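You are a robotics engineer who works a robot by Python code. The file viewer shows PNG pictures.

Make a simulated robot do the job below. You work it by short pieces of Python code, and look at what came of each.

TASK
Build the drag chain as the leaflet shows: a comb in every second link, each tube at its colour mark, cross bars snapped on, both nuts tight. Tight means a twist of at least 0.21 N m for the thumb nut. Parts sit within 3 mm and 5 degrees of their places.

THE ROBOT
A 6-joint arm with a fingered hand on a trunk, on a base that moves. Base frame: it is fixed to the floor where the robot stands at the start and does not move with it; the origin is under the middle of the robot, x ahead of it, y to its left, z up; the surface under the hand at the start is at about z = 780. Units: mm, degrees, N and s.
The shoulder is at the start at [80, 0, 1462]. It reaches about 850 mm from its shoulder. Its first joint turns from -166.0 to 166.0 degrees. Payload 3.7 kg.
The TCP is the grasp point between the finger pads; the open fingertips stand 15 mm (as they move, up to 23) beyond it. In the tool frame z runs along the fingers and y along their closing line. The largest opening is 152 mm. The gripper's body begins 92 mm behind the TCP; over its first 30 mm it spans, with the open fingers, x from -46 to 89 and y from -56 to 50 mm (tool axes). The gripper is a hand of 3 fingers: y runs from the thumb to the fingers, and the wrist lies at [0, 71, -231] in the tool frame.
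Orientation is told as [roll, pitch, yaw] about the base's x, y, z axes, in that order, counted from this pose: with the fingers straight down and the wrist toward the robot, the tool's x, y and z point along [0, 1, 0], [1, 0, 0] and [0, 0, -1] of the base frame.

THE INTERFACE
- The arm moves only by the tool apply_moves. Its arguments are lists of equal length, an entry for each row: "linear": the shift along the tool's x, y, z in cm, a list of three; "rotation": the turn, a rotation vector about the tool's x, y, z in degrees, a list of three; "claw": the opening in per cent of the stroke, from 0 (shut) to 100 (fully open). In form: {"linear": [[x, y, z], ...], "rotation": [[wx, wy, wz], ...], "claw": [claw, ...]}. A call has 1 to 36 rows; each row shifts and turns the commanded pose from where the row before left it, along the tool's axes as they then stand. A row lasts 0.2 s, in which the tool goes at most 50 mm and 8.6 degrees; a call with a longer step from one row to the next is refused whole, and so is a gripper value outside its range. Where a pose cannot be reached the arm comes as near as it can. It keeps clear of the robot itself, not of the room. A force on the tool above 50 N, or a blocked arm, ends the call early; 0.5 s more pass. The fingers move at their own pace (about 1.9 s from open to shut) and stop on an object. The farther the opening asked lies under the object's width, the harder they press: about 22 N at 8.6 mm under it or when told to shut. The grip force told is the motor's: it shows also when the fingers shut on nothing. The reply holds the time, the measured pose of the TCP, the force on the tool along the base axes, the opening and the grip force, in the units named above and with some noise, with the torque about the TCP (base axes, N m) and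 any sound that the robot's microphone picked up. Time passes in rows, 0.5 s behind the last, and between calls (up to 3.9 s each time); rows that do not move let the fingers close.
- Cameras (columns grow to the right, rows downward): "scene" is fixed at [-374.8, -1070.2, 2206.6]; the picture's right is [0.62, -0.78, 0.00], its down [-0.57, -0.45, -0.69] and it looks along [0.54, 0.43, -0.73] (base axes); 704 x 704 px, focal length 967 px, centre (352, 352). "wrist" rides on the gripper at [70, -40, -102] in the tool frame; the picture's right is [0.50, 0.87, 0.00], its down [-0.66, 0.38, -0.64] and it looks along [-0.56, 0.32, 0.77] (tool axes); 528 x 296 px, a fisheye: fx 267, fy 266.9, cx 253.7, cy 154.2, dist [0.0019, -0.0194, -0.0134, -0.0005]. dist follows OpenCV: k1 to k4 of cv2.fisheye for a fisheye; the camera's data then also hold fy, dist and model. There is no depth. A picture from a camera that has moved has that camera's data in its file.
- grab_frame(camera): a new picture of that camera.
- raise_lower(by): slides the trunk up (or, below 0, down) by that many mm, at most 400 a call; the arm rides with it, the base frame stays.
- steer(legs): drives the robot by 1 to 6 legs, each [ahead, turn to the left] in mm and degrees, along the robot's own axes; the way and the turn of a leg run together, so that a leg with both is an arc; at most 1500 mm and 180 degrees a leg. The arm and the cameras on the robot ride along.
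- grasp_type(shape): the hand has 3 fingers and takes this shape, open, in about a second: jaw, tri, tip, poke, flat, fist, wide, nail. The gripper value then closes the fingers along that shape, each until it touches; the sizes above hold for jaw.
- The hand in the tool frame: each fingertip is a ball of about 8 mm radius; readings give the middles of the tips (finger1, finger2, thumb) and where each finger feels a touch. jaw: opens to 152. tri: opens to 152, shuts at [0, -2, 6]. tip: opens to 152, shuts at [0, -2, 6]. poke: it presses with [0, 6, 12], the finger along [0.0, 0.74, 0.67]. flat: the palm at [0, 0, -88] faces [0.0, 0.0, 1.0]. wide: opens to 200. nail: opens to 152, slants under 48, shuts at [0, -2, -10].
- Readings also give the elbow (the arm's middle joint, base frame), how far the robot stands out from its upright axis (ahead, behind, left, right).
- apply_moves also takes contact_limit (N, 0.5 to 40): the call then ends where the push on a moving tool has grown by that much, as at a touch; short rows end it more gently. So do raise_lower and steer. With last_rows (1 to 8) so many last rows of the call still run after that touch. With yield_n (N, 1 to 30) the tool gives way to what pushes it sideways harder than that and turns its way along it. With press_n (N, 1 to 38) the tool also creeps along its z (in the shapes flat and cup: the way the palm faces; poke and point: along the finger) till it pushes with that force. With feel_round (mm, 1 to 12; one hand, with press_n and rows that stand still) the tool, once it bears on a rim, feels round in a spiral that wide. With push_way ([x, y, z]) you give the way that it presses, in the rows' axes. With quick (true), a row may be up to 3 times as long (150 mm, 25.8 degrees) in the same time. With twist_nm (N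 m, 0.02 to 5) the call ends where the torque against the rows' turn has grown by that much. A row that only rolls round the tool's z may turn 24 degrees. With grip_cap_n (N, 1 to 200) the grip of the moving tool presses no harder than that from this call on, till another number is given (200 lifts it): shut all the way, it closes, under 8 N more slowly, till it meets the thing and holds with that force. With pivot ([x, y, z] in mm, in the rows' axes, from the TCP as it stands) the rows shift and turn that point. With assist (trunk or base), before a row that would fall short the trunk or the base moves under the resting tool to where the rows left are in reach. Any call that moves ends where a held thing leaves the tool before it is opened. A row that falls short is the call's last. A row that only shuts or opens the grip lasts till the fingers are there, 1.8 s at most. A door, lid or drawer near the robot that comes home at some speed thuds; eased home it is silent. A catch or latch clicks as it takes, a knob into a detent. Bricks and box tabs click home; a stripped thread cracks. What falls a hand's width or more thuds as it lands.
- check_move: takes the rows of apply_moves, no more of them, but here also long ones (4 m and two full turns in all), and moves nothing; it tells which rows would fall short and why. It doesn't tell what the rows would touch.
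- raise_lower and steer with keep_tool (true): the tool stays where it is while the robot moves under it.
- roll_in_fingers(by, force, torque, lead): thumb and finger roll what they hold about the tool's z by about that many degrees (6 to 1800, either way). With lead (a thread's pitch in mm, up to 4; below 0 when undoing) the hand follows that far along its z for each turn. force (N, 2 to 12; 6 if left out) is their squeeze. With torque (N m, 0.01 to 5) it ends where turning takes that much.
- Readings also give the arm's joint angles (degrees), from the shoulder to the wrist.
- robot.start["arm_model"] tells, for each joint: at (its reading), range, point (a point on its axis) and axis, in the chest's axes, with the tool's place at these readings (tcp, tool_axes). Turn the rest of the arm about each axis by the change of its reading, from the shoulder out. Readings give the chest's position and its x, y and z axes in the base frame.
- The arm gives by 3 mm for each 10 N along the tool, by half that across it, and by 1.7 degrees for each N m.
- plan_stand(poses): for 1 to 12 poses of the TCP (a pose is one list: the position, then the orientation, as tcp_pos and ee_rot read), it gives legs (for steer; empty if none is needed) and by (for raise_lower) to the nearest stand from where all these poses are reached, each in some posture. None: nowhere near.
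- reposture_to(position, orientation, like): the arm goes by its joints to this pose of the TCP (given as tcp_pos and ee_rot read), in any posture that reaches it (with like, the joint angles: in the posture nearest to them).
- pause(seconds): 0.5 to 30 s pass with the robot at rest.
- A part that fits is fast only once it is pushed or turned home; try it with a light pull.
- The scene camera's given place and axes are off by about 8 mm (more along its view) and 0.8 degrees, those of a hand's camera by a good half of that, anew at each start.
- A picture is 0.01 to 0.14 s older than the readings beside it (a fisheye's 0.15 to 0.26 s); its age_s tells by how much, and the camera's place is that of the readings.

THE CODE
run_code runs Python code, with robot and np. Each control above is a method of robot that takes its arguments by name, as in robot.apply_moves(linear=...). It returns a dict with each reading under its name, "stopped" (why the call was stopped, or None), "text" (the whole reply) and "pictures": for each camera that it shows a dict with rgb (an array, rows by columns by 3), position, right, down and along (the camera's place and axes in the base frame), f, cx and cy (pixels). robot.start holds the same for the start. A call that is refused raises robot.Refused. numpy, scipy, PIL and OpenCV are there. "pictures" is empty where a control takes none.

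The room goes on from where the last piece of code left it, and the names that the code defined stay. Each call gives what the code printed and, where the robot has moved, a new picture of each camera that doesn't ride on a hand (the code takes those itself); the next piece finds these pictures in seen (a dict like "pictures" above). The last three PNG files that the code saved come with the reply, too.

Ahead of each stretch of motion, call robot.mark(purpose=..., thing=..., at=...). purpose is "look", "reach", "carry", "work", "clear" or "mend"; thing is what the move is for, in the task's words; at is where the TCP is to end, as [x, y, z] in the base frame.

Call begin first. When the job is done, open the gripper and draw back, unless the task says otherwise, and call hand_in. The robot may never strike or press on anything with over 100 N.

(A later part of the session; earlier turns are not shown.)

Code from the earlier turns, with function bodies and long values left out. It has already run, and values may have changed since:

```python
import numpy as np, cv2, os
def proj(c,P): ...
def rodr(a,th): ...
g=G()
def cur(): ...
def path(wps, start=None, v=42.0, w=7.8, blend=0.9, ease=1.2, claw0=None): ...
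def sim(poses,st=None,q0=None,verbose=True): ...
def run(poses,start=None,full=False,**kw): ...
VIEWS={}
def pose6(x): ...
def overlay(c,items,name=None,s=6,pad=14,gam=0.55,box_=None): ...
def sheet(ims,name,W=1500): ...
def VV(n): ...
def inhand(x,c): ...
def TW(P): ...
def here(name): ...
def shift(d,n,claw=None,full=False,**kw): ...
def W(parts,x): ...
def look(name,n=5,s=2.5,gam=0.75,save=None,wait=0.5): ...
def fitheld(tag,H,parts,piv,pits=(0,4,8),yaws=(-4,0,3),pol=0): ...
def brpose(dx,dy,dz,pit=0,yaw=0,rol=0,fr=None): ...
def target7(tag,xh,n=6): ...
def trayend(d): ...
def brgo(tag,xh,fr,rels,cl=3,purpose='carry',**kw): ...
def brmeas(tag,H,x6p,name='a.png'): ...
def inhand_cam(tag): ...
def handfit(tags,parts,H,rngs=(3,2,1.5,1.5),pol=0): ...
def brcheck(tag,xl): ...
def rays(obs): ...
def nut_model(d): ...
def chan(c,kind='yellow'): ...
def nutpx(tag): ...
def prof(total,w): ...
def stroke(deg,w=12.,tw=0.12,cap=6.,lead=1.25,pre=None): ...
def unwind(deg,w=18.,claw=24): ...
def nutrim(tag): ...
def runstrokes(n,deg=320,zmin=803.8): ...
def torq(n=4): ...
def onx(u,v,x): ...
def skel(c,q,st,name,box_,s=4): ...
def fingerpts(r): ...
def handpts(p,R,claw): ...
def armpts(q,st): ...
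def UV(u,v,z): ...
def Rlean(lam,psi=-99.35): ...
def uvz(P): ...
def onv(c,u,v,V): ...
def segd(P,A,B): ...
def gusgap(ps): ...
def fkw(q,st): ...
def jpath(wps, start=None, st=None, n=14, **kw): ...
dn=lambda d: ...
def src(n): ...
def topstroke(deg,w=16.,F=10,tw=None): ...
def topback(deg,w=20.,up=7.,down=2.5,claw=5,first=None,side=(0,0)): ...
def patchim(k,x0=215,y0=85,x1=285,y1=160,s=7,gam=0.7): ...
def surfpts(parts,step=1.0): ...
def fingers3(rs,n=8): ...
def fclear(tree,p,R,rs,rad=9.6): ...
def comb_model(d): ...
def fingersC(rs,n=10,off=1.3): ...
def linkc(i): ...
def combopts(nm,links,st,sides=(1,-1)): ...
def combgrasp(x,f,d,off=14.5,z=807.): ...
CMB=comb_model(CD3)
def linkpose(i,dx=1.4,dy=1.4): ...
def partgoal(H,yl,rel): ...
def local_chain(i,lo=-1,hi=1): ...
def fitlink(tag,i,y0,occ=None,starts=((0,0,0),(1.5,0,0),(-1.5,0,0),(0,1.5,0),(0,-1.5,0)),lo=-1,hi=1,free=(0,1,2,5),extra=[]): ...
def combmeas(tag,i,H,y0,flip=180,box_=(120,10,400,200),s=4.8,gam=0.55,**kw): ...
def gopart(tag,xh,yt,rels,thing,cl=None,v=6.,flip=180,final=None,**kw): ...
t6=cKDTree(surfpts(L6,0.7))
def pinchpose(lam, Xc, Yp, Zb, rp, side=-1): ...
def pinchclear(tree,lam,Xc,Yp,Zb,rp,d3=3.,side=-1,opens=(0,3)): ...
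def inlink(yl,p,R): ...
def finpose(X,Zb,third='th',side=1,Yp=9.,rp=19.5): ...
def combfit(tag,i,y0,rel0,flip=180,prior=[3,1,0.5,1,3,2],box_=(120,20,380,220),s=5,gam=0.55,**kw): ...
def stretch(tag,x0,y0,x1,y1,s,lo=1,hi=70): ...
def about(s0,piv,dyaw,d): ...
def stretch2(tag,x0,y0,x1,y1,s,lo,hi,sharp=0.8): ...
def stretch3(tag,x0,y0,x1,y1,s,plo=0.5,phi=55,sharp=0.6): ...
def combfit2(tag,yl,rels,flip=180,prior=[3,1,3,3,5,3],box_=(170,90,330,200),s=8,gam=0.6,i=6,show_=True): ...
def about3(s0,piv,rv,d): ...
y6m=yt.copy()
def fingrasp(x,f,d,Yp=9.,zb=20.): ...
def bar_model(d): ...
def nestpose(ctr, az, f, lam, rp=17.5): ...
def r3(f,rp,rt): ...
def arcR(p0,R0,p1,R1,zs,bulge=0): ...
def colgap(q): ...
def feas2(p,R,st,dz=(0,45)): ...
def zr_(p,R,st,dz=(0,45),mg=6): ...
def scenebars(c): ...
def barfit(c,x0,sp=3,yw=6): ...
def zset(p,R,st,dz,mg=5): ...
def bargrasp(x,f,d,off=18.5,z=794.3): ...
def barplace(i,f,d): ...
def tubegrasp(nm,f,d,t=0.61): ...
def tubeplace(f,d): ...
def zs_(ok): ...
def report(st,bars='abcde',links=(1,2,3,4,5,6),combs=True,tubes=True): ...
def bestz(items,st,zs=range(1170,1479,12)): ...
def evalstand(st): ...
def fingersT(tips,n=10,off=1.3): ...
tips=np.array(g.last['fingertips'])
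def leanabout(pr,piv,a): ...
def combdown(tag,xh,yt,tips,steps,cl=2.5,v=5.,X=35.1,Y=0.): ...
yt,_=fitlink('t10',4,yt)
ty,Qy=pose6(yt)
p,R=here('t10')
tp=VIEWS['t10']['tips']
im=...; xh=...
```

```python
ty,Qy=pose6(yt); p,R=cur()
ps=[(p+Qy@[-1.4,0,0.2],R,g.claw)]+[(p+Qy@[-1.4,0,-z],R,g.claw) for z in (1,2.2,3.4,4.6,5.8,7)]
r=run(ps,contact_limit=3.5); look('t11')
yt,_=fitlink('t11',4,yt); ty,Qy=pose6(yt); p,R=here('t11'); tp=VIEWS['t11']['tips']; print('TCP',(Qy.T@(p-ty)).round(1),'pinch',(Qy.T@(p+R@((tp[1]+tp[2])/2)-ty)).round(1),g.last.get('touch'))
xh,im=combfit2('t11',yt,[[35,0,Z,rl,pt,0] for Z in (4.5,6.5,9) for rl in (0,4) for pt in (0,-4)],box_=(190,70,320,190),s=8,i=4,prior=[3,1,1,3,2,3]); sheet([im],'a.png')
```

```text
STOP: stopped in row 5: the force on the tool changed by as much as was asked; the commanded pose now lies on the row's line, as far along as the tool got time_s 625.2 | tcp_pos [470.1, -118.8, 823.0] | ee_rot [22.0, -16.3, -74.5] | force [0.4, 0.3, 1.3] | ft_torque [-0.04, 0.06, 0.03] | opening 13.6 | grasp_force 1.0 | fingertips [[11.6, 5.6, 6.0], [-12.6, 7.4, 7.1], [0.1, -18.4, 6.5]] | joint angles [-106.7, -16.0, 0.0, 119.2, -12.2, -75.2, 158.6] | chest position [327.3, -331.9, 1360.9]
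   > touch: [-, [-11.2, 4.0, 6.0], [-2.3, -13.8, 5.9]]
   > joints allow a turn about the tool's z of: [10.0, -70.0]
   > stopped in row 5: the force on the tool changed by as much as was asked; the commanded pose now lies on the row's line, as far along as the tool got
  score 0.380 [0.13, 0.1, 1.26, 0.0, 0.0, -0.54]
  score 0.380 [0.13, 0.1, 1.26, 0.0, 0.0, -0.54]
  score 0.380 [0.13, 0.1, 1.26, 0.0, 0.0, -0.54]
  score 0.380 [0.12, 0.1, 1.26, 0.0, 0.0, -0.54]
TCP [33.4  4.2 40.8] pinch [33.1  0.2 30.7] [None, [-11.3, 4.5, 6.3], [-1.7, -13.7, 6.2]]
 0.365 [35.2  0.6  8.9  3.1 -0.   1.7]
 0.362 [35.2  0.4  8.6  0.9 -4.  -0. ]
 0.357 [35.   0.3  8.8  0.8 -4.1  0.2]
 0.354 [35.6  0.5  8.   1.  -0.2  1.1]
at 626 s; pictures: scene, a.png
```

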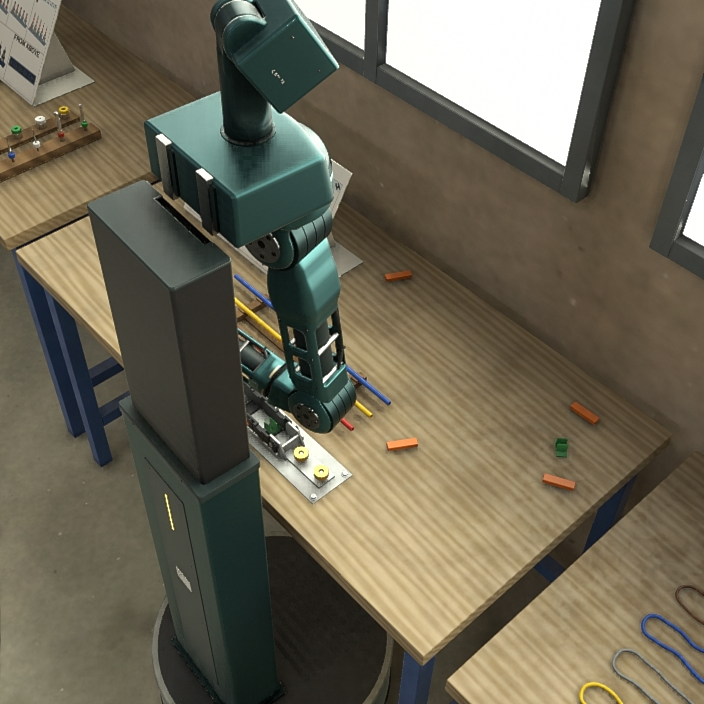

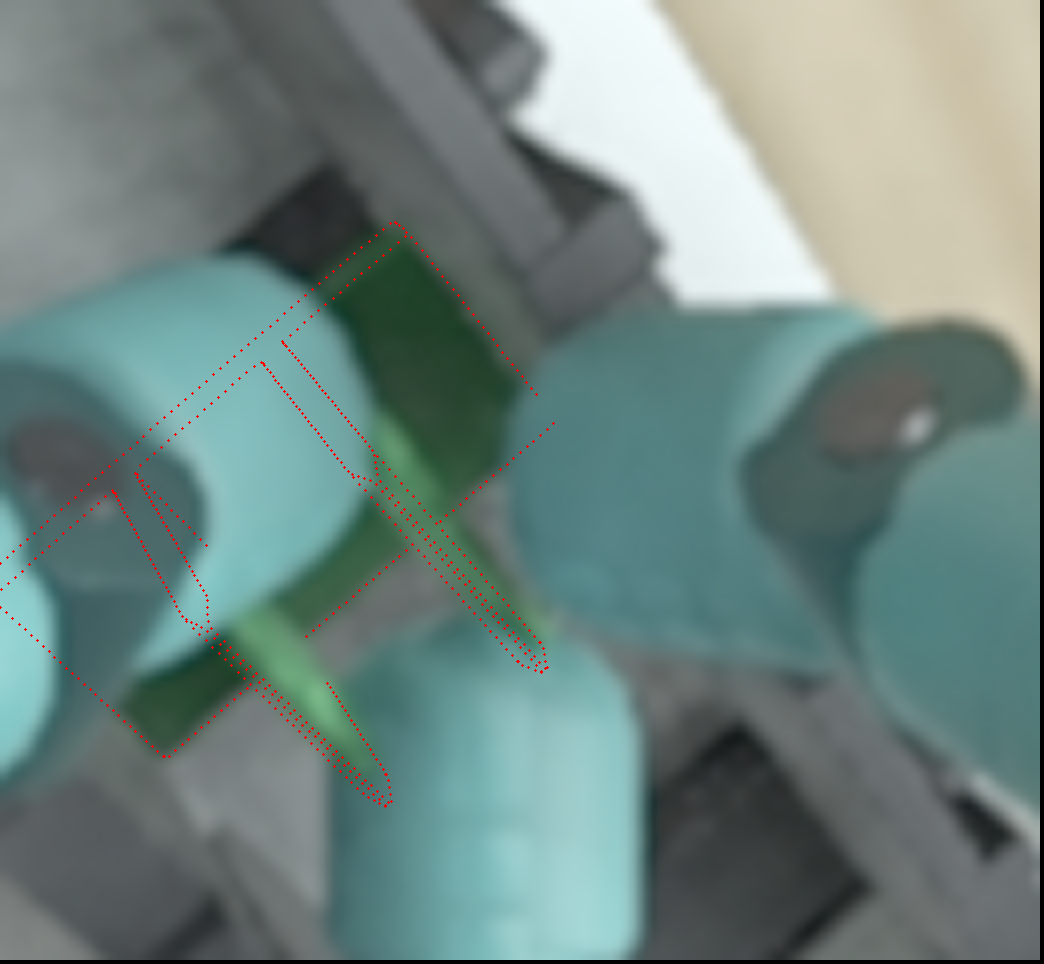

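```python
look('t11b',n=16,wait=0,save=None)
def profX(tag,yl,Y0,Y1,Z,X0,X1):
    c=VV(tag); ty,Qy=pose6(yl); Xs=np.arange(X0,X1,0.25); Ys=np.linspace(Y0,Y1,12)
    P=np.stack(np.broadcast_arrays(Xs[None,:],Ys[:,None],Z),-1)@Qy.T+ty; uv=proj(c,P).astype(np.float32)
    return Xs,cv2.remap(c['rgb'].astype(np.float32),uv[...,0],uv[...,1],cv2.INTER_CUBIC).mean(0),Qy.T@(np.array(c['position'])-ty)
def orthoL(tag,yl,Z,X0=14,X1=56,Y0=-22,Y1=22,s=14,lo=10,hi=110):
    c=VV(tag); ty,Qy=pose6(yl); Xs=X0+(np.arange((X1-X0)*s)+.5)/s; Ys=Y1-(np.arange((Y1-Y0)*s)+.5)/s
    P=np.stack(np.broadcast_arrays(Xs[None,:],Ys[:,None],Z),-1)@Qy.T+ty; uv=proj(c,P).astype(np.float32)
    im=np.ascontiguousarray(np.clip((cv2.remap(c['rgb'].astype(np.float32),uv[...,0],uv[...,1],cv2.INTER_CUBIC)-lo)/(hi-lo)*255,0,255).astype(np.uint8))
    for X in range(int(X0)+1,int(X1)):
        u=int((X-X0)*s); cv2.line(im,(u,0),(u,14 if X%5==0 else 6),(255,0,0),1); cv2.line(im,(u,im.shape[0]-(14 if X%5==0 else 6)),(u,im.shape[0]),(255,0,0),1)
        if X%5==0: cv2.putText(im,str(X),(u-9,28),0,0.45,(255,0,0),1)
    cv2.putText(im,'%s cam %s'%(tag,(Qy.T@(np.array(c['position'])-ty)).round()),(4,im.shape[0]-20),0,0.5,(255,0,0),1); return im
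y15,_=fitlink('s15',6,y6m); y8,_=fitlink('t8',4,yt); yb,_=fitlink('t11b',4,yt); ys8,_=fitlink('s8',6,y6m)
sheet([orthoL('t11b',yb,8,lo=5,hi=80),orthoL('s15',y15,8,lo=15,hi=110),orthoL('t8',y8,8,lo=10,hi=70),orthoL('s8',ys8,8,lo=20,hi=70)],'a.png',W=1300)
```

```text
score 0.371 [0.43, -1.09, -0.59, 0.0, 0.0, -0.13]
  score 0.365 [0.44, -1.05, -0.56, 0.0, 0.0, -0.09]
  score 0.363 [0.44, -1.04, -0.59, 0.0, 0.0, -0.07]
  score 0.361 [0.43, -1.02, -0.61, 0.0, 0.0, -0.06]
  score 0.427 [0.17, 0.09, -1.33, 0.0, 0.0, 0.31]
  score 0.427 [0.17, 0.08, -1.33, 0.0, 0.0, 0.31]
  score 0.427 [0.17, 0.08, -1.33, 0.0, 0.0, 0.31]
  score 0.427 [0.17, 0.08, -1.33, 0.0, 0.0, 0.31]
  score 0.382 [0.01, 0.0, 0.0, 0.0, 0.0, 0.0]
  score 0.381 [0.01, 0.0, -0.0, 0.0, 0.0, 0.0]
  score 0.381 [0.01, 0.0, -0.0, 0.0, 0.0, 0.0]
  score 0.381 [0.0, 0.0, 0.0, 0.0, 0.0, 0.0]
  score 0.353 [-0.64, -0.73, -0.89, 0.0, 0.0, -0.04]
  score 0.353 [-0.64, -0.73, -0.9, 0.0, 0.0, -0.04]
  score 0.352 [-0.64, -0.73, -0.9, 0.0, 0.0, -0.04]
  score 0.352 [-0.62, -0.73, -0.91, 0.0, 0.0, -0.04]
at 626 s; pictures: a.png
```

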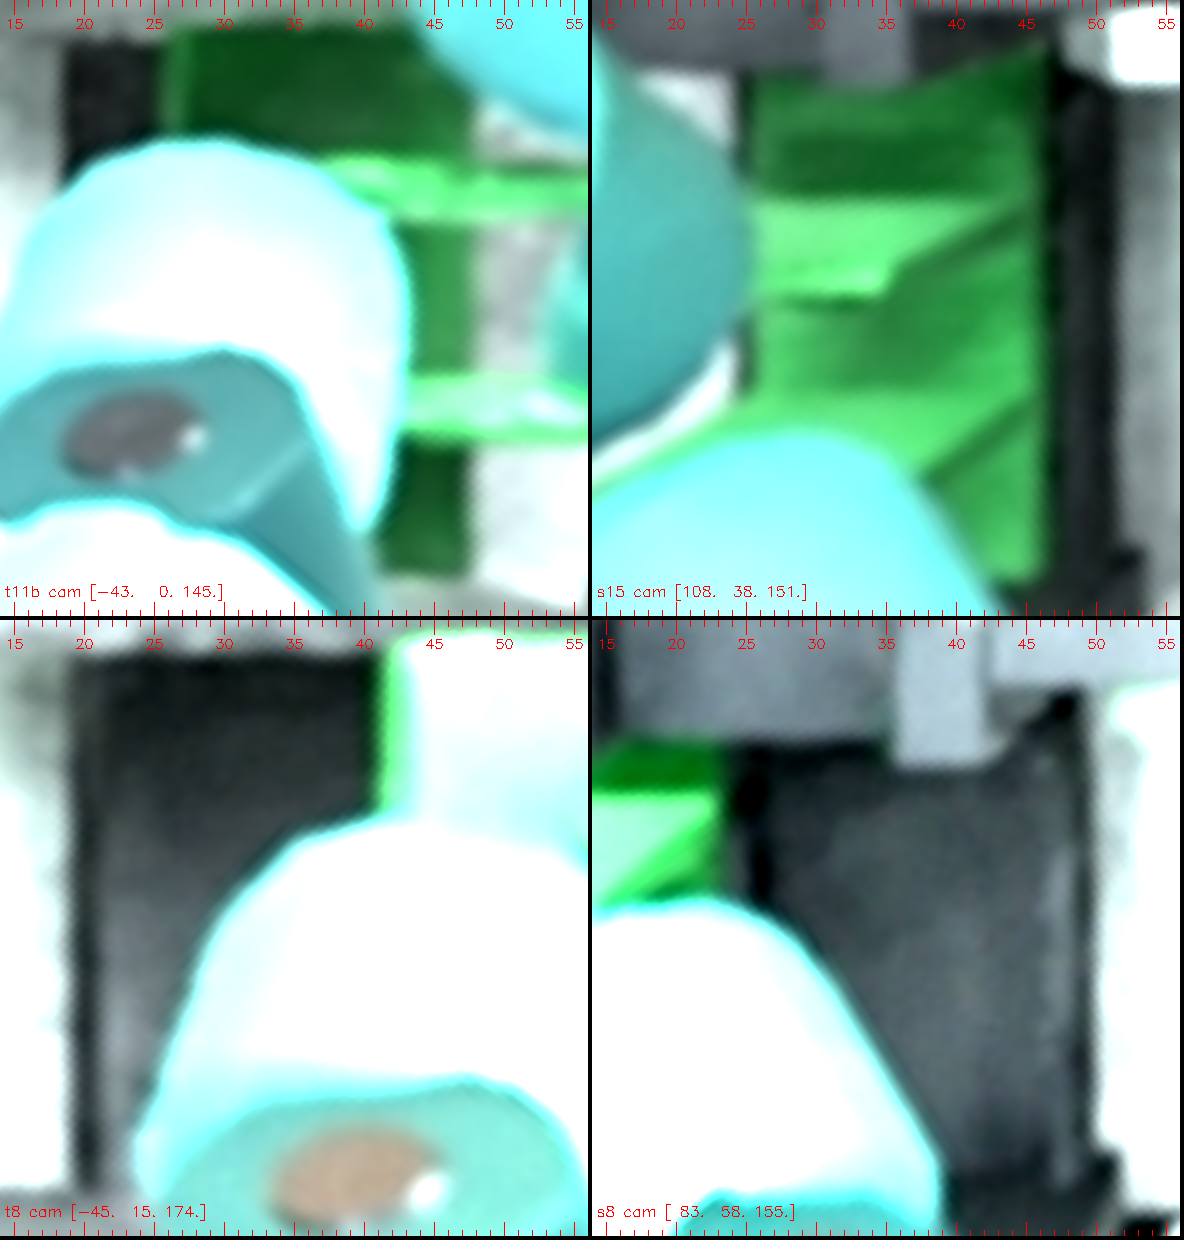

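```python
ty,Qy=pose6(yt); p,R=cur()
ps=[(p+Qy@[-0.5,0,1],R,g.claw),(p+Qy@[-1.5,0,0.8],R,g.claw)]+[(p+Qy@[-1.4,0,-z],R,g.claw) for z in (0.5,1.7,2.9,4.1,5.3)]
r=run(ps,contact_limit=3.5); look('t12')
yt,_=fitlink('t12',4,yt); ty,Qy=pose6(yt); p,R=here('t12'); tp=VIEWS['t12']['tips']; print('TCP',(Qy.T@(p-ty)).round(1),'pinch',(Qy.T@(p+R@((tp[1]+tp[2])/2)-ty)).round(1),g.last.get('touch'))
xh,im=combfit2('t12',yt,[[35,0,Z,rl,pt,0] for Z in (4.5,6.5,9) for rl in (0,4) for pt in (0,-4)],box_=(190,70,320,190),s=6,i=4,prior=[3,1,1,3,2,3]); sheet([im,orthoL('t12',yt,8,lo=5,hi=80)],'a.png')
```

```text
STOP: stopped in row 6: the force on the tool changed by as much as was asked; the commanded pose now lies on the row's line, as far along as the tool got time_s 627.4 | tcp_pos [472.6, -114.5, 822.2] | ee_rot [22.1, -16.3, -74.5] | force [0.7, 0.4, 1.1] | ft_torque [-0.03, 0.0, 0.02] | opening 13.6 | grasp_force 2.4 | fingertips [[8.6, 5.3, 4.0], [-13.6, 6.9, 5.8], [-0.8, -16.9, 7.3]] | joint angles [-106.7, -15.7, 0.0, 118.7, -12.2, -75.1, 158.6] | chest position [327.3, -331.6, 1360.9]
   > touch: [-, [-11.0, 3.9, 5.8], [-2.1, -14.4, 6.6]]
   > joints allow a turn about the tool's z of: [10.0, -70.0]
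   > stopped in row 6: the force on the tool changed by as much as was asked; the commanded pose now lies on the row's line, as far along as the tool got
  score 0.389 [0.47, -0.21, 0.06, 0.0, 0.0, 0.1]
  score 0.389 [0.47, -0.21, 0.06, 0.0, 0.0, 0.1]
  score 0.389 [0.47, -0.21, 0.06, 0.0, 0.0, 0.1]
  score 0.389 [0.47, -0.21, 0.06, 0.0, 0.0, 0.1]
TCP [31.1  4.  39.6] pinch [30.6  0.3 29.4] [None, [-10.6, 3.6, 5.6], [-2.6, -14.6, 5.8]]
 0.432 [34.8  0.5  6.4  2.7 -9.1  0.3]
 0.429 [35.   0.4  6.7  2.1 -0.   0.2]
 0.429 [34.9  0.3  6.8  1.7 -0.3  0.2]
 0.424 [34.8  0.6  6.3  2.7 -9.8  0.3]
at 628 s; pictures: scene, a.png
```

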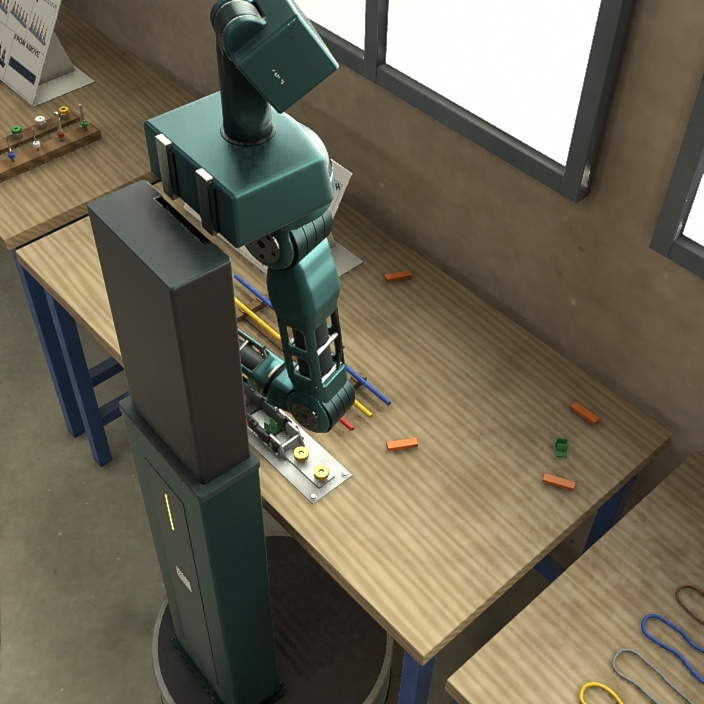

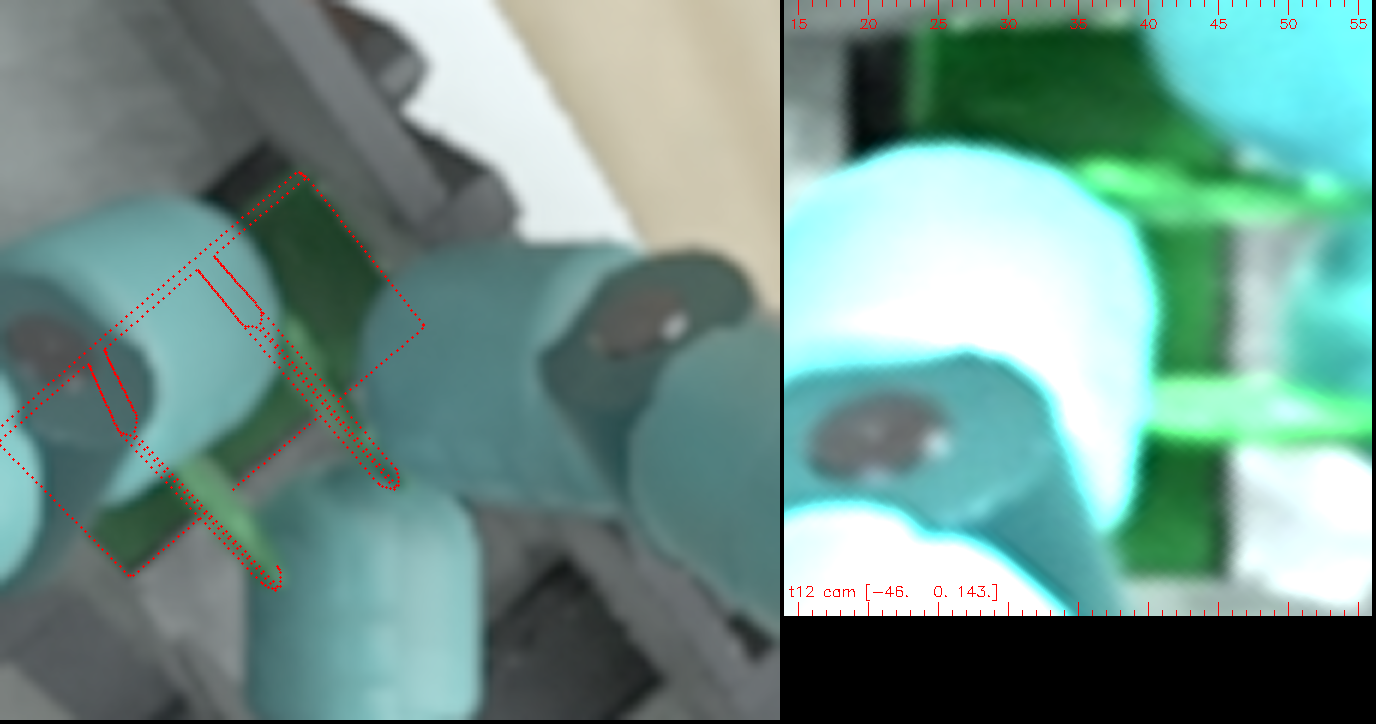

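```python
p,R=cur(); robot.mark(purpose='clear',thing='comb',at=(p+[0,0,26]).round(1).tolist())
ps=[(p,R,18),(p+[0,0,4],R,19),(p+[0,0,14],R,21),(p+[0,0,26],R,23)]
r=run(ps,grip_cap_n=200); look('t13')
yt,_=fitlink('t13',4,yt); ty,Qy=pose6(yt)
xh,im=combfit2('t13',yt,[[35,0,Z,0,pt,0] for Z in (3.5,5.5,7.5) for pt in (0,-5,5)],box_=(150,60,300,190),s=5,i=4,prior=[3,1,2,3,4,3]); sheet([im,orthoL('t13',yt,8,lo=5,hi=110)],'a.png')
```

```text
STOP: None time_s 629.9 | tcp_pos [472.7, -116.5, 848.6] | ee_rot [22.1, -16.3, -74.5] | force [0.0, 0.2, 0.0] | ft_torque [0.01, -0.02, 0.02] | opening 37.0 | grasp_force 0.0 | fingertips [[22.4, 12.8, 6.4], [-23.0, 13.7, 5.5], [0.8, -27.0, 6.4]] | joint angles [-106.4, -15.3, 0.0, 124.0, -11.9, -80.5, 157.2] | chest position [327.3, -331.8, 1360.9]
   > joints allow a turn about the tool's z of: [10.0, -60.0]
  score 0.381 [-0.67, -0.27, -0.87, 0.0, 0.0, 0.02]
  score 0.381 [-0.68, -0.27, -0.86, 0.0, 0.0, 0.02]
  score 0.381 [-0.68, -0.27, -0.86, 0.0, 0.0, 0.01]
  score 0.381 [-0.67, -0.27, -0.87, 0.0, 0.0, 0.02]
 0.382 [ 35.2  -0.2   7.   -0.7 -13.1   0.3]
 0.374 [ 35.1  -0.2   6.9  -0.5 -12.6  -0.1]
 0.373 [ 35.1  -0.2   6.9  -0.5 -12.5  -0.1]
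 0.300 [35.  -0.1  7.5 -0.6 -5.1  0.2]
at 630 s; pictures: scene, a.png
```

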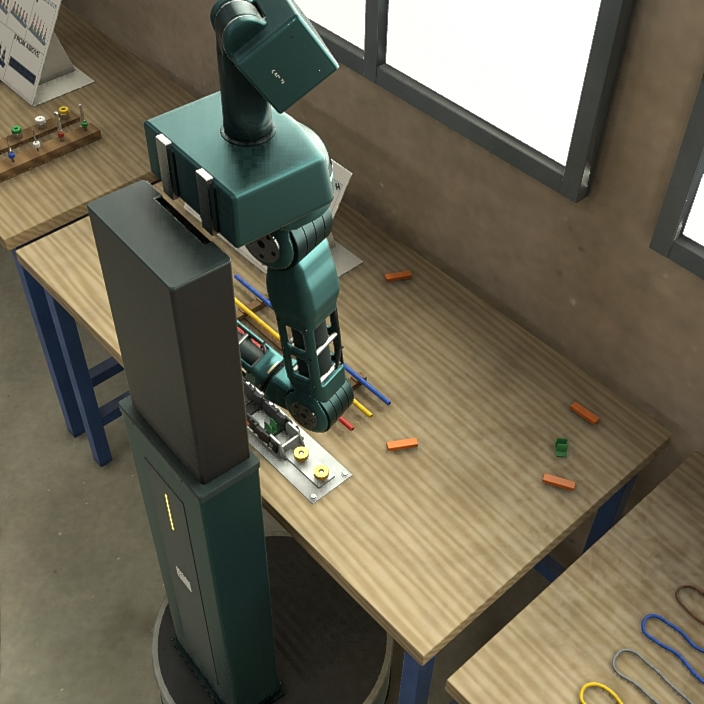

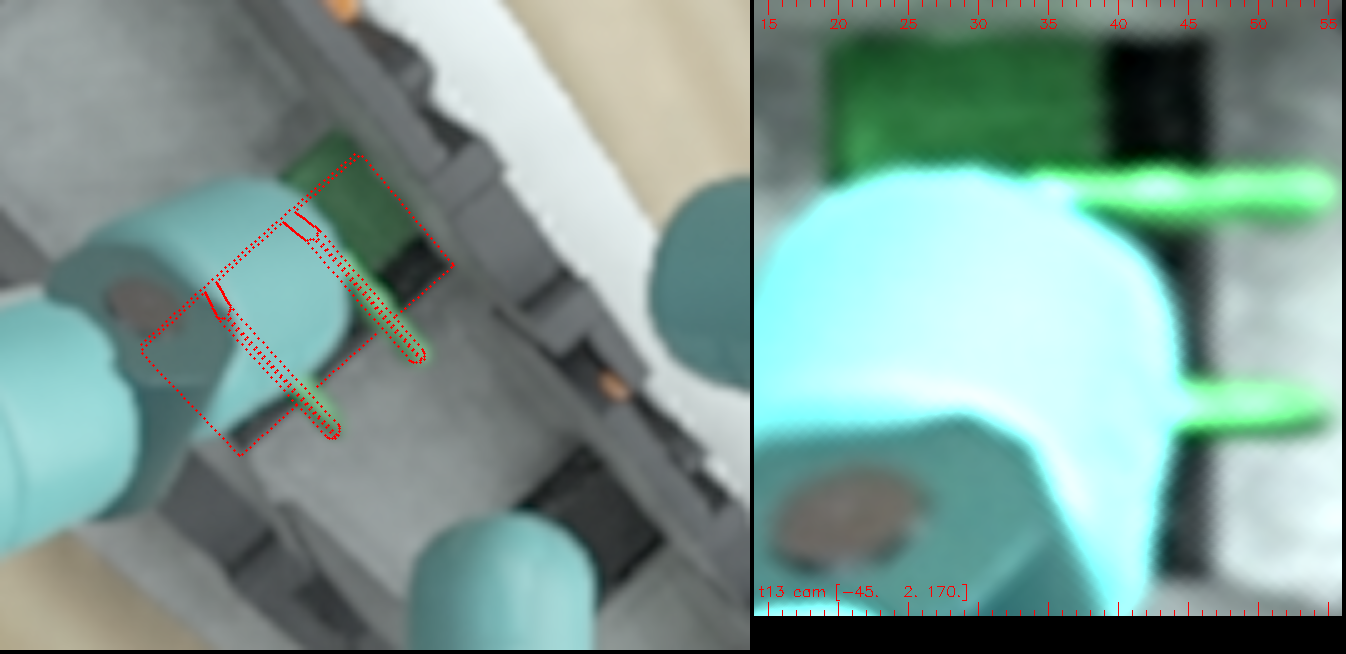

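```python
xh,im=combfit2('t13',yt,[[X,0,Z,0,pt,0] for X in (28.5,30) for Z in (4.5,6.5) for pt in (0,6,12)],box_=(170,70,270,165),s=9,i=4,prior=[3,1,2,3,6,3]); sheet([im],'a.png')
ty,Qy=pose6(yt); p,R=here('t13'); print((Qy.T@(p-ty)).round(1),[((p+F[0]@R.T-ty)@Qy).round(1) for F in fingersT(g.last['fingertips'])])
```

```text
0.356 [29.1  0.   4.2  0.1 10.2 -2.2]
 0.345 [28.9  0.1  4.8  0.4  8.9 -2.2]
 0.342 [28.8  0.1  6.8  0.1  8.2  0.1]
 0.338 [28.9  0.2  4.9  0.4  6.7 -2. ]
[31.7  6.1 65.7] [array([32.4, 33.1, 72.3]), array([55.2, -4. , 55.4]), array([ 7.5, -2.6, 52.1])]
at 630 s; pictures: a.png
```

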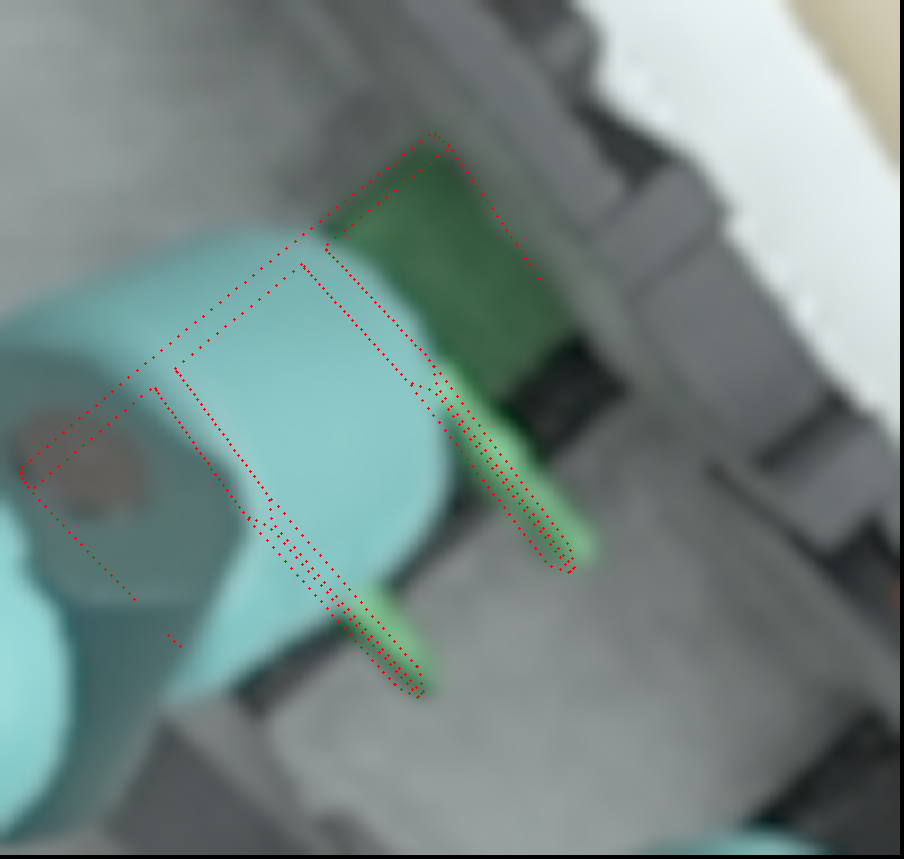

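```python
s0=here('t13'); p,R=s0; ty,Qy=pose6(yt); FT=fingersT(g.last['fingertips'])
rels=[[3.5,3,-8],[4,3,-23.3],[15.4,3,-23.3],[11,3,-21],[9,2,0]]
for d in rels: print([float(round(t6.query((p+Qy@d+F@R.T-ty)@Qy)[0].min()-9.3,1)) for F in FT])
wp=[(p+Qy@np.array(d,float),R) for d in rels]
ps=path(wp[:2],start=s0,v=12,blend=0.4)+path(wp[2:3],start=wp[1],v=3.5)+path(wp[3:],start=wp[2],v=9,blend=0.4); sim(ps)
robot.mark(purpose='mend',thing='comb',at=wp[2][0].round(1).tolist())
r=run(ps,start=s0,contact_limit=5); look('t14')
yt,_=fitlink('t14',4,yt); ty,Qy=pose6(yt)
xh,im=combfit2('t14',yt,[[X,0,Z,0,pt,0] for X in (33,35.5) for Z in (3.5,5.5) for pt in (0,6)],box_=(170,70,290,175),s=6,i=4,prior=[3,1,2,3,4,3]); sheet([im,orthoL('t14',yt,6,lo=5,hi=110)],'a.png')
```

```text
[21.4, 13.0, 12.1]
[7.7, 3.4, 2.7]
[6.0, 3.4, 2.7]
[8.1, 4.8, 4.1]
[28.1, 17.3, 16.2]
rows 14 margin 14 maxdq 2 leaflet 254 armlow 961 end [-106.0, -17.0, 125.0, -12.0, -80.0, 157.0]  
STOP: None time_s 634.1 | tcp_pos [469.9, -124.0, 849.4] | ee_rot [22.2, -16.3, -74.5] | force [-0.2, -0.8, -0.2] | ft_torque [-0.02, -0.01, -0.04] | opening 36.6 | grasp_force 0.1 | fingertips [[22.4, 12.8, 6.4], [-23.1, 12.5, 6.5], [0.8, -27.0, 6.4]] | joint angles [-107.0, -16.7, 0.0, 125.3, -12.2, -80.6, 157.7] | chest position [327.3, -331.7, 1360.9]
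   > joints allow a turn about the tool's z of: [10.0, -60.0]
  score 0.379 [-0.76, -0.98, -0.59, 0.0, 0.0, -0.05]
  score 0.378 [-0.8, -0.98, -0.58, 0.0, 0.0, -0.04]
  score 0.378 [-0.78, -0.98, -0.59, 0.0, 0.0, -0.04]
  score 0.378 [-0.78, -0.98, -0.59, 0.0, 0.0, -0.04]
 0.388 [35.6  0.1  5.7  2.  -8.7 -1. ]
 0.388 [35.6  0.1  5.8  2.  -8.7 -1. ]
 0.307 [32.1  0.2  5.   1.1  5.5  0.5]
 0.307 [35.7  0.1  6.   0.3 -2.9 -1. ]
at 635 s; pictures: scene, a.png
```

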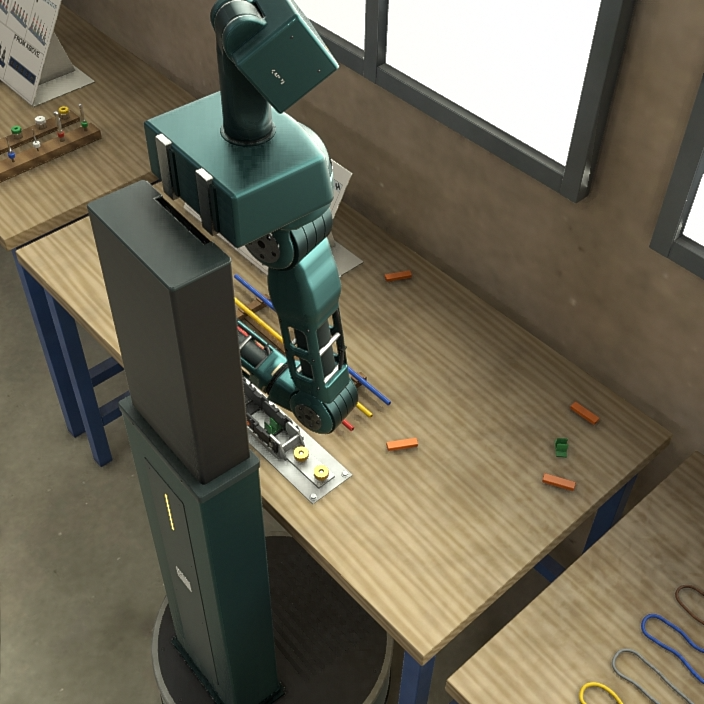

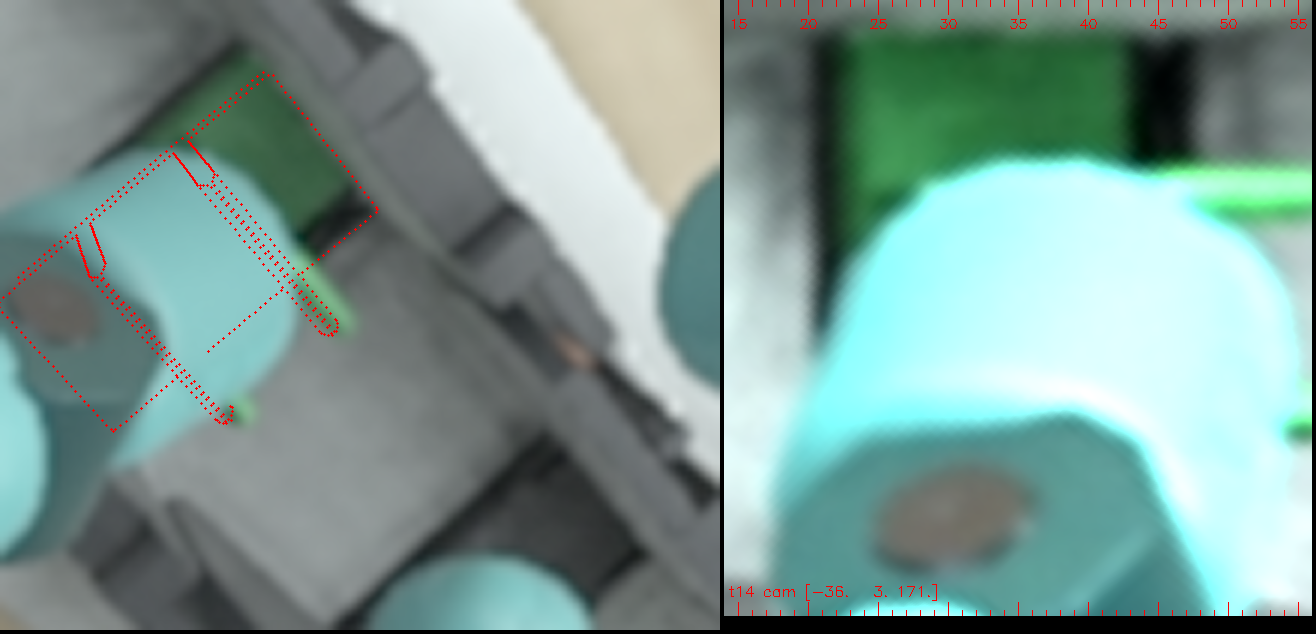

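```python
s0=here('t14'); p,R=s0; ty,Qy=pose6(yt); FT=fingersT(g.last['fingertips']); print([((p+F[0]@R.T-ty)@Qy).round(1) for F in FT])
rels=[[-0.5,0.5,-10],[0,0.5,-25.5],[11.3,0.5,-26],[6,0.5,-23],[-6,0,-2]]
for d in rels: print([float(round(t6.query((p+Qy@d+F@R.T-ty)@Qy)[0].min()-9.3,1)) for F in FT])
wp=[(p+Qy@np.array(d,float),R) for d in rels]
ps=path(wp[:2],start=s0,v=12,blend=0.4)+path(wp[2:3],start=wp[1],v=3.)+path(wp[3:],start=wp[2],v=9,blend=0.4); sim(ps)
robot.mark(purpose='mend',thing='comb',at=wp[2][0].round(1).tolist())
r=run(ps,start=s0,contact_limit=5); look('t15')
yt,_=fitlink('t15',4,yt); ty,Qy=pose6(yt)
xh,im=combfit2('t15',yt,[[X,0,Z,0,pt,0] for X in (33,35.5) for Z in (3.5,5.5) for pt in (0,6)],box_=(170,70,290,175),s=6,i=4,prior=[3,1,2,3,4,3]); sheet([im,orthoL('t15',yt,6,lo=5,hi=110)],'a.png')
```

```text
[array([40.9, 33.4, 73.4]), array([64.2, -4. , 56.2]), array([16. , -2.2, 53.1])]
[19.2, 10.1, 9.8]
[4.4, 0.6, 0.3]
[3.6, 0.3, -0.0]
[6.4, 2.2, 1.8]
[27.9, 15.4, 14.3]
rows 14 margin 12 maxdq 2 leaflet 258 armlow 961 end [-106.0, -16.0, 124.0, -12.0, -80.0, 157.0]  
STOP: stopped in row 6: the force on the tool changed by as much as was asked; the commanded pose now lies on the row's line, as far along as the tool got time_s 636.5 | tcp_pos [470.0, -124.4, 826.5] | ee_rot [21.9, -16.4, -74.5] | force [0.4, -1.2, 4.4] | ft_torque [-0.16, 0.15, 0.05] | opening 35.9 | grasp_force 0.1 | fingertips [[22.4, 12.8, 6.4], [-22.5, 13.1, 6.5], [0.8, -27.0, 6.4]] | joint angles [-106.5, -17.2, 0.0, 120.7, -11.9, -75.8, 158.3] | chest position [327.0, -332.3, 1360.9]
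   > touch: [-, [-40.7, 18.2, -2.5], -]
   > joints allow a turn about the tool's z of: [10.0, -70.0]
   > stopped in row 6: the force on the tool changed by as much as was asked; the commanded pose now lies on the row's line, as far along as the tool got
  score 0.367 [1.68, 0.34, 0.07, 0.0, 0.0, 0.08]
  score 0.367 [1.68, 0.34, 0.07, 0.0, 0.0, 0.08]
  score 0.367 [1.68, 0.35, 0.07, 0.0, 0.0, 0.08]
  score 0.366 [1.68, 0.35, 0.07, 0.0, 0.0, 0.06]
 0.424 [35.6  0.2  6.1  0.5 -4.1  1. ]
 0.423 [35.7  0.2  6.   0.4 -4.   0.9]
 0.379 [32.8  0.3  5.6  1.8  6.5  2.4]
 0.378 [32.8  0.5  4.9  2.2  0.2  2.9]
at 637 s; pictures: scene, a.png
```

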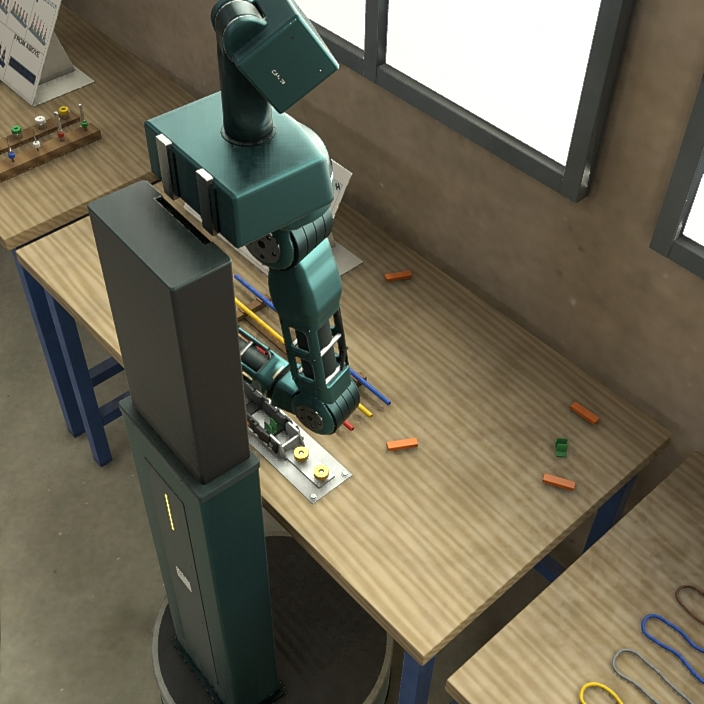

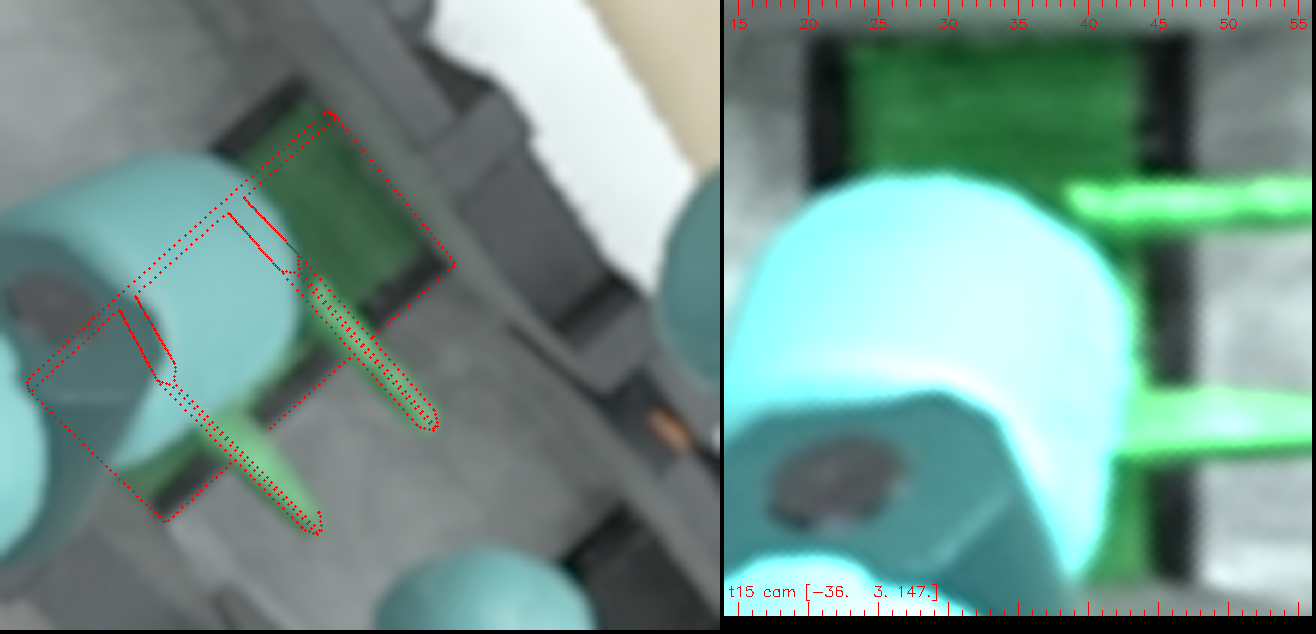

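```python
s0=here('t15'); p,R=s0; ty,Qy=pose6(yt); FT=fingersT(g.last['fingertips']); print([((p+F[0]@R.T-ty)@Qy).round(1) for F in FT])
rels=[[0.5,1.2,1.6],[11.3,1.2,1.2],[6,1.2,4],[-5,0,22]]
wp=[(p+Qy@np.array(d,float),R) for d in rels]
ps=[wp[0]+(g.claw,)]+path(wp[1:2],start=wp[0],v=3.)+path(wp[2:],start=wp[1],v=9,blend=0.4); sim(ps)
r=run(ps,start=s0); look('t16')
yt,_=fitlink('t16',4,yt); ty,Qy=pose6(yt)
xh,im=combfit2('t16',yt,[[X,0,Z,0,pt,0] for X in (33,35.5) for Z in (3.5,5.5) for pt in (0,6)],box_=(170,70,290,175),s=6,i=4,prior=[3,1,2,3,4,3]); sheet([im,orthoL('t16',yt,6,lo=5,hi=110)],'a.png')
```

```text
[array([41.7, 33.8, 50. ]), array([63.2, -3.2, 34.7]), array([16.9, -2. , 29.8])]
rows 11 margin 13 maxdq 1 leaflet 259 armlow 962 end [-106.0, -16.0, 125.0, -11.0, -80.0, 157.0]  
STOP: None time_s 639.6 | tcp_pos [472.7, -120.3, 845.3] | ee_rot [22.2, -16.1, -74.6] | force [-0.3, -0.1, -1.2] | ft_torque [0.0, -0.01, 0.0] | opening 36.5 | grasp_force 0.1 | fingertips [[22.4, 12.8, 6.4], [-22.7, 13.0, 5.6], [0.8, -27.0, 6.4]] | joint angles [-106.2, -16.0, 0.0, 124.2, -11.8, -79.9, 157.1] | chest position [327.2, -331.6, 1360.9]
   > joints allow a turn about the tool's z of: [10.0, -60.0]
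  score 0.402 [-1.46, -0.16, -0.06, 0.0, 0.0, -0.1]
  score 0.402 [-1.46, -0.16, -0.05, 0.0, 0.0, -0.1]
  score 0.402 [-1.46, -0.16, -0.05, 0.0, 0.0, -0.1]
  score 0.402 [-1.46, -0.16, -0.05, 0.0, 0.0, -0.1]
 0.439 [35.7  0.1  6.3 -0.1 -6.4 -0.2]
 0.412 [34.3  0.1  5.8  0.1 -2.4 -0.2]
 0.411 [35.2  0.3  3.9  0.5 -3.1 -0. ]
 0.411 [34.9  0.2  5.3  0.1 -0.4 -0.3]
at 640 s; pictures: scene, a.png
```

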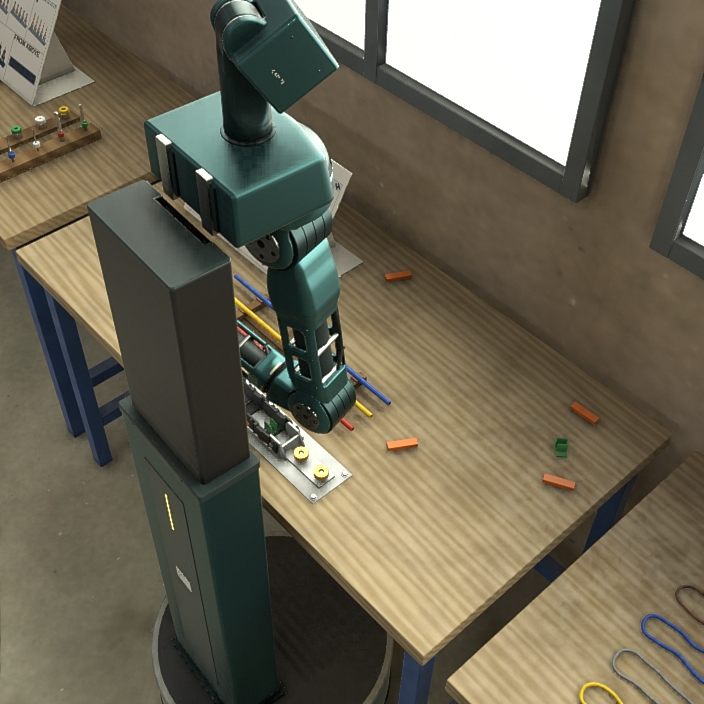

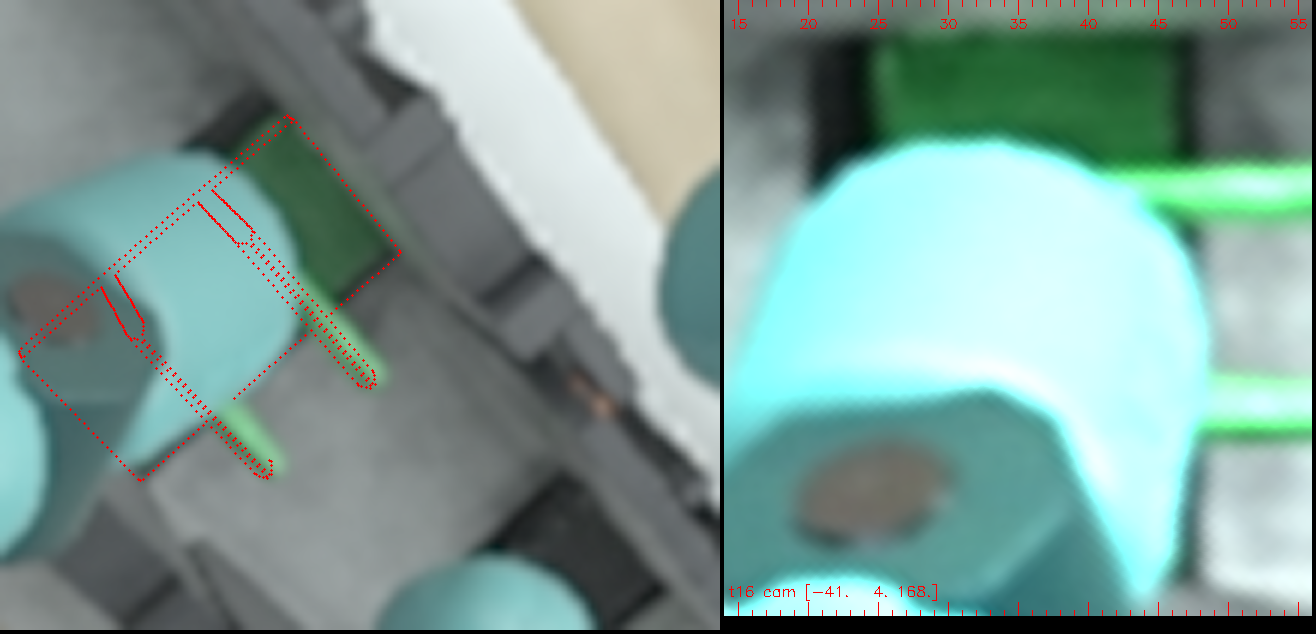

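```python
c=VV('t16'); ty,Qy=pose6(yt); M=local_chain(4,-1,3); occ=W(M,yt)
def seatpose(yl,dX=0,X=35.4,Z=4.2,pt=0): ty,Qy=pose6(yl); return ty+Qy@[dX+X,0,Z],Qy@rodr(np.array([0,1.,0]),np.radians(pt))
im1=overlay(c,[(CMB,seatpose(yt),occ),(CMB,seatpose(yt,Z=5.3,pt=6.5),occ)],s=12,box_=(195,85,255,160),gam=0.7)
c8=VV('t8'); im2=overlay(c8,[(CMB,seatpose(y8,139.4),W(M,y8))],s=12,box_=(268,175,328,232),gam=0.7)
sheet([im1,im2],'a.png')
```

```text
at 640 s; pictures: a.png
```

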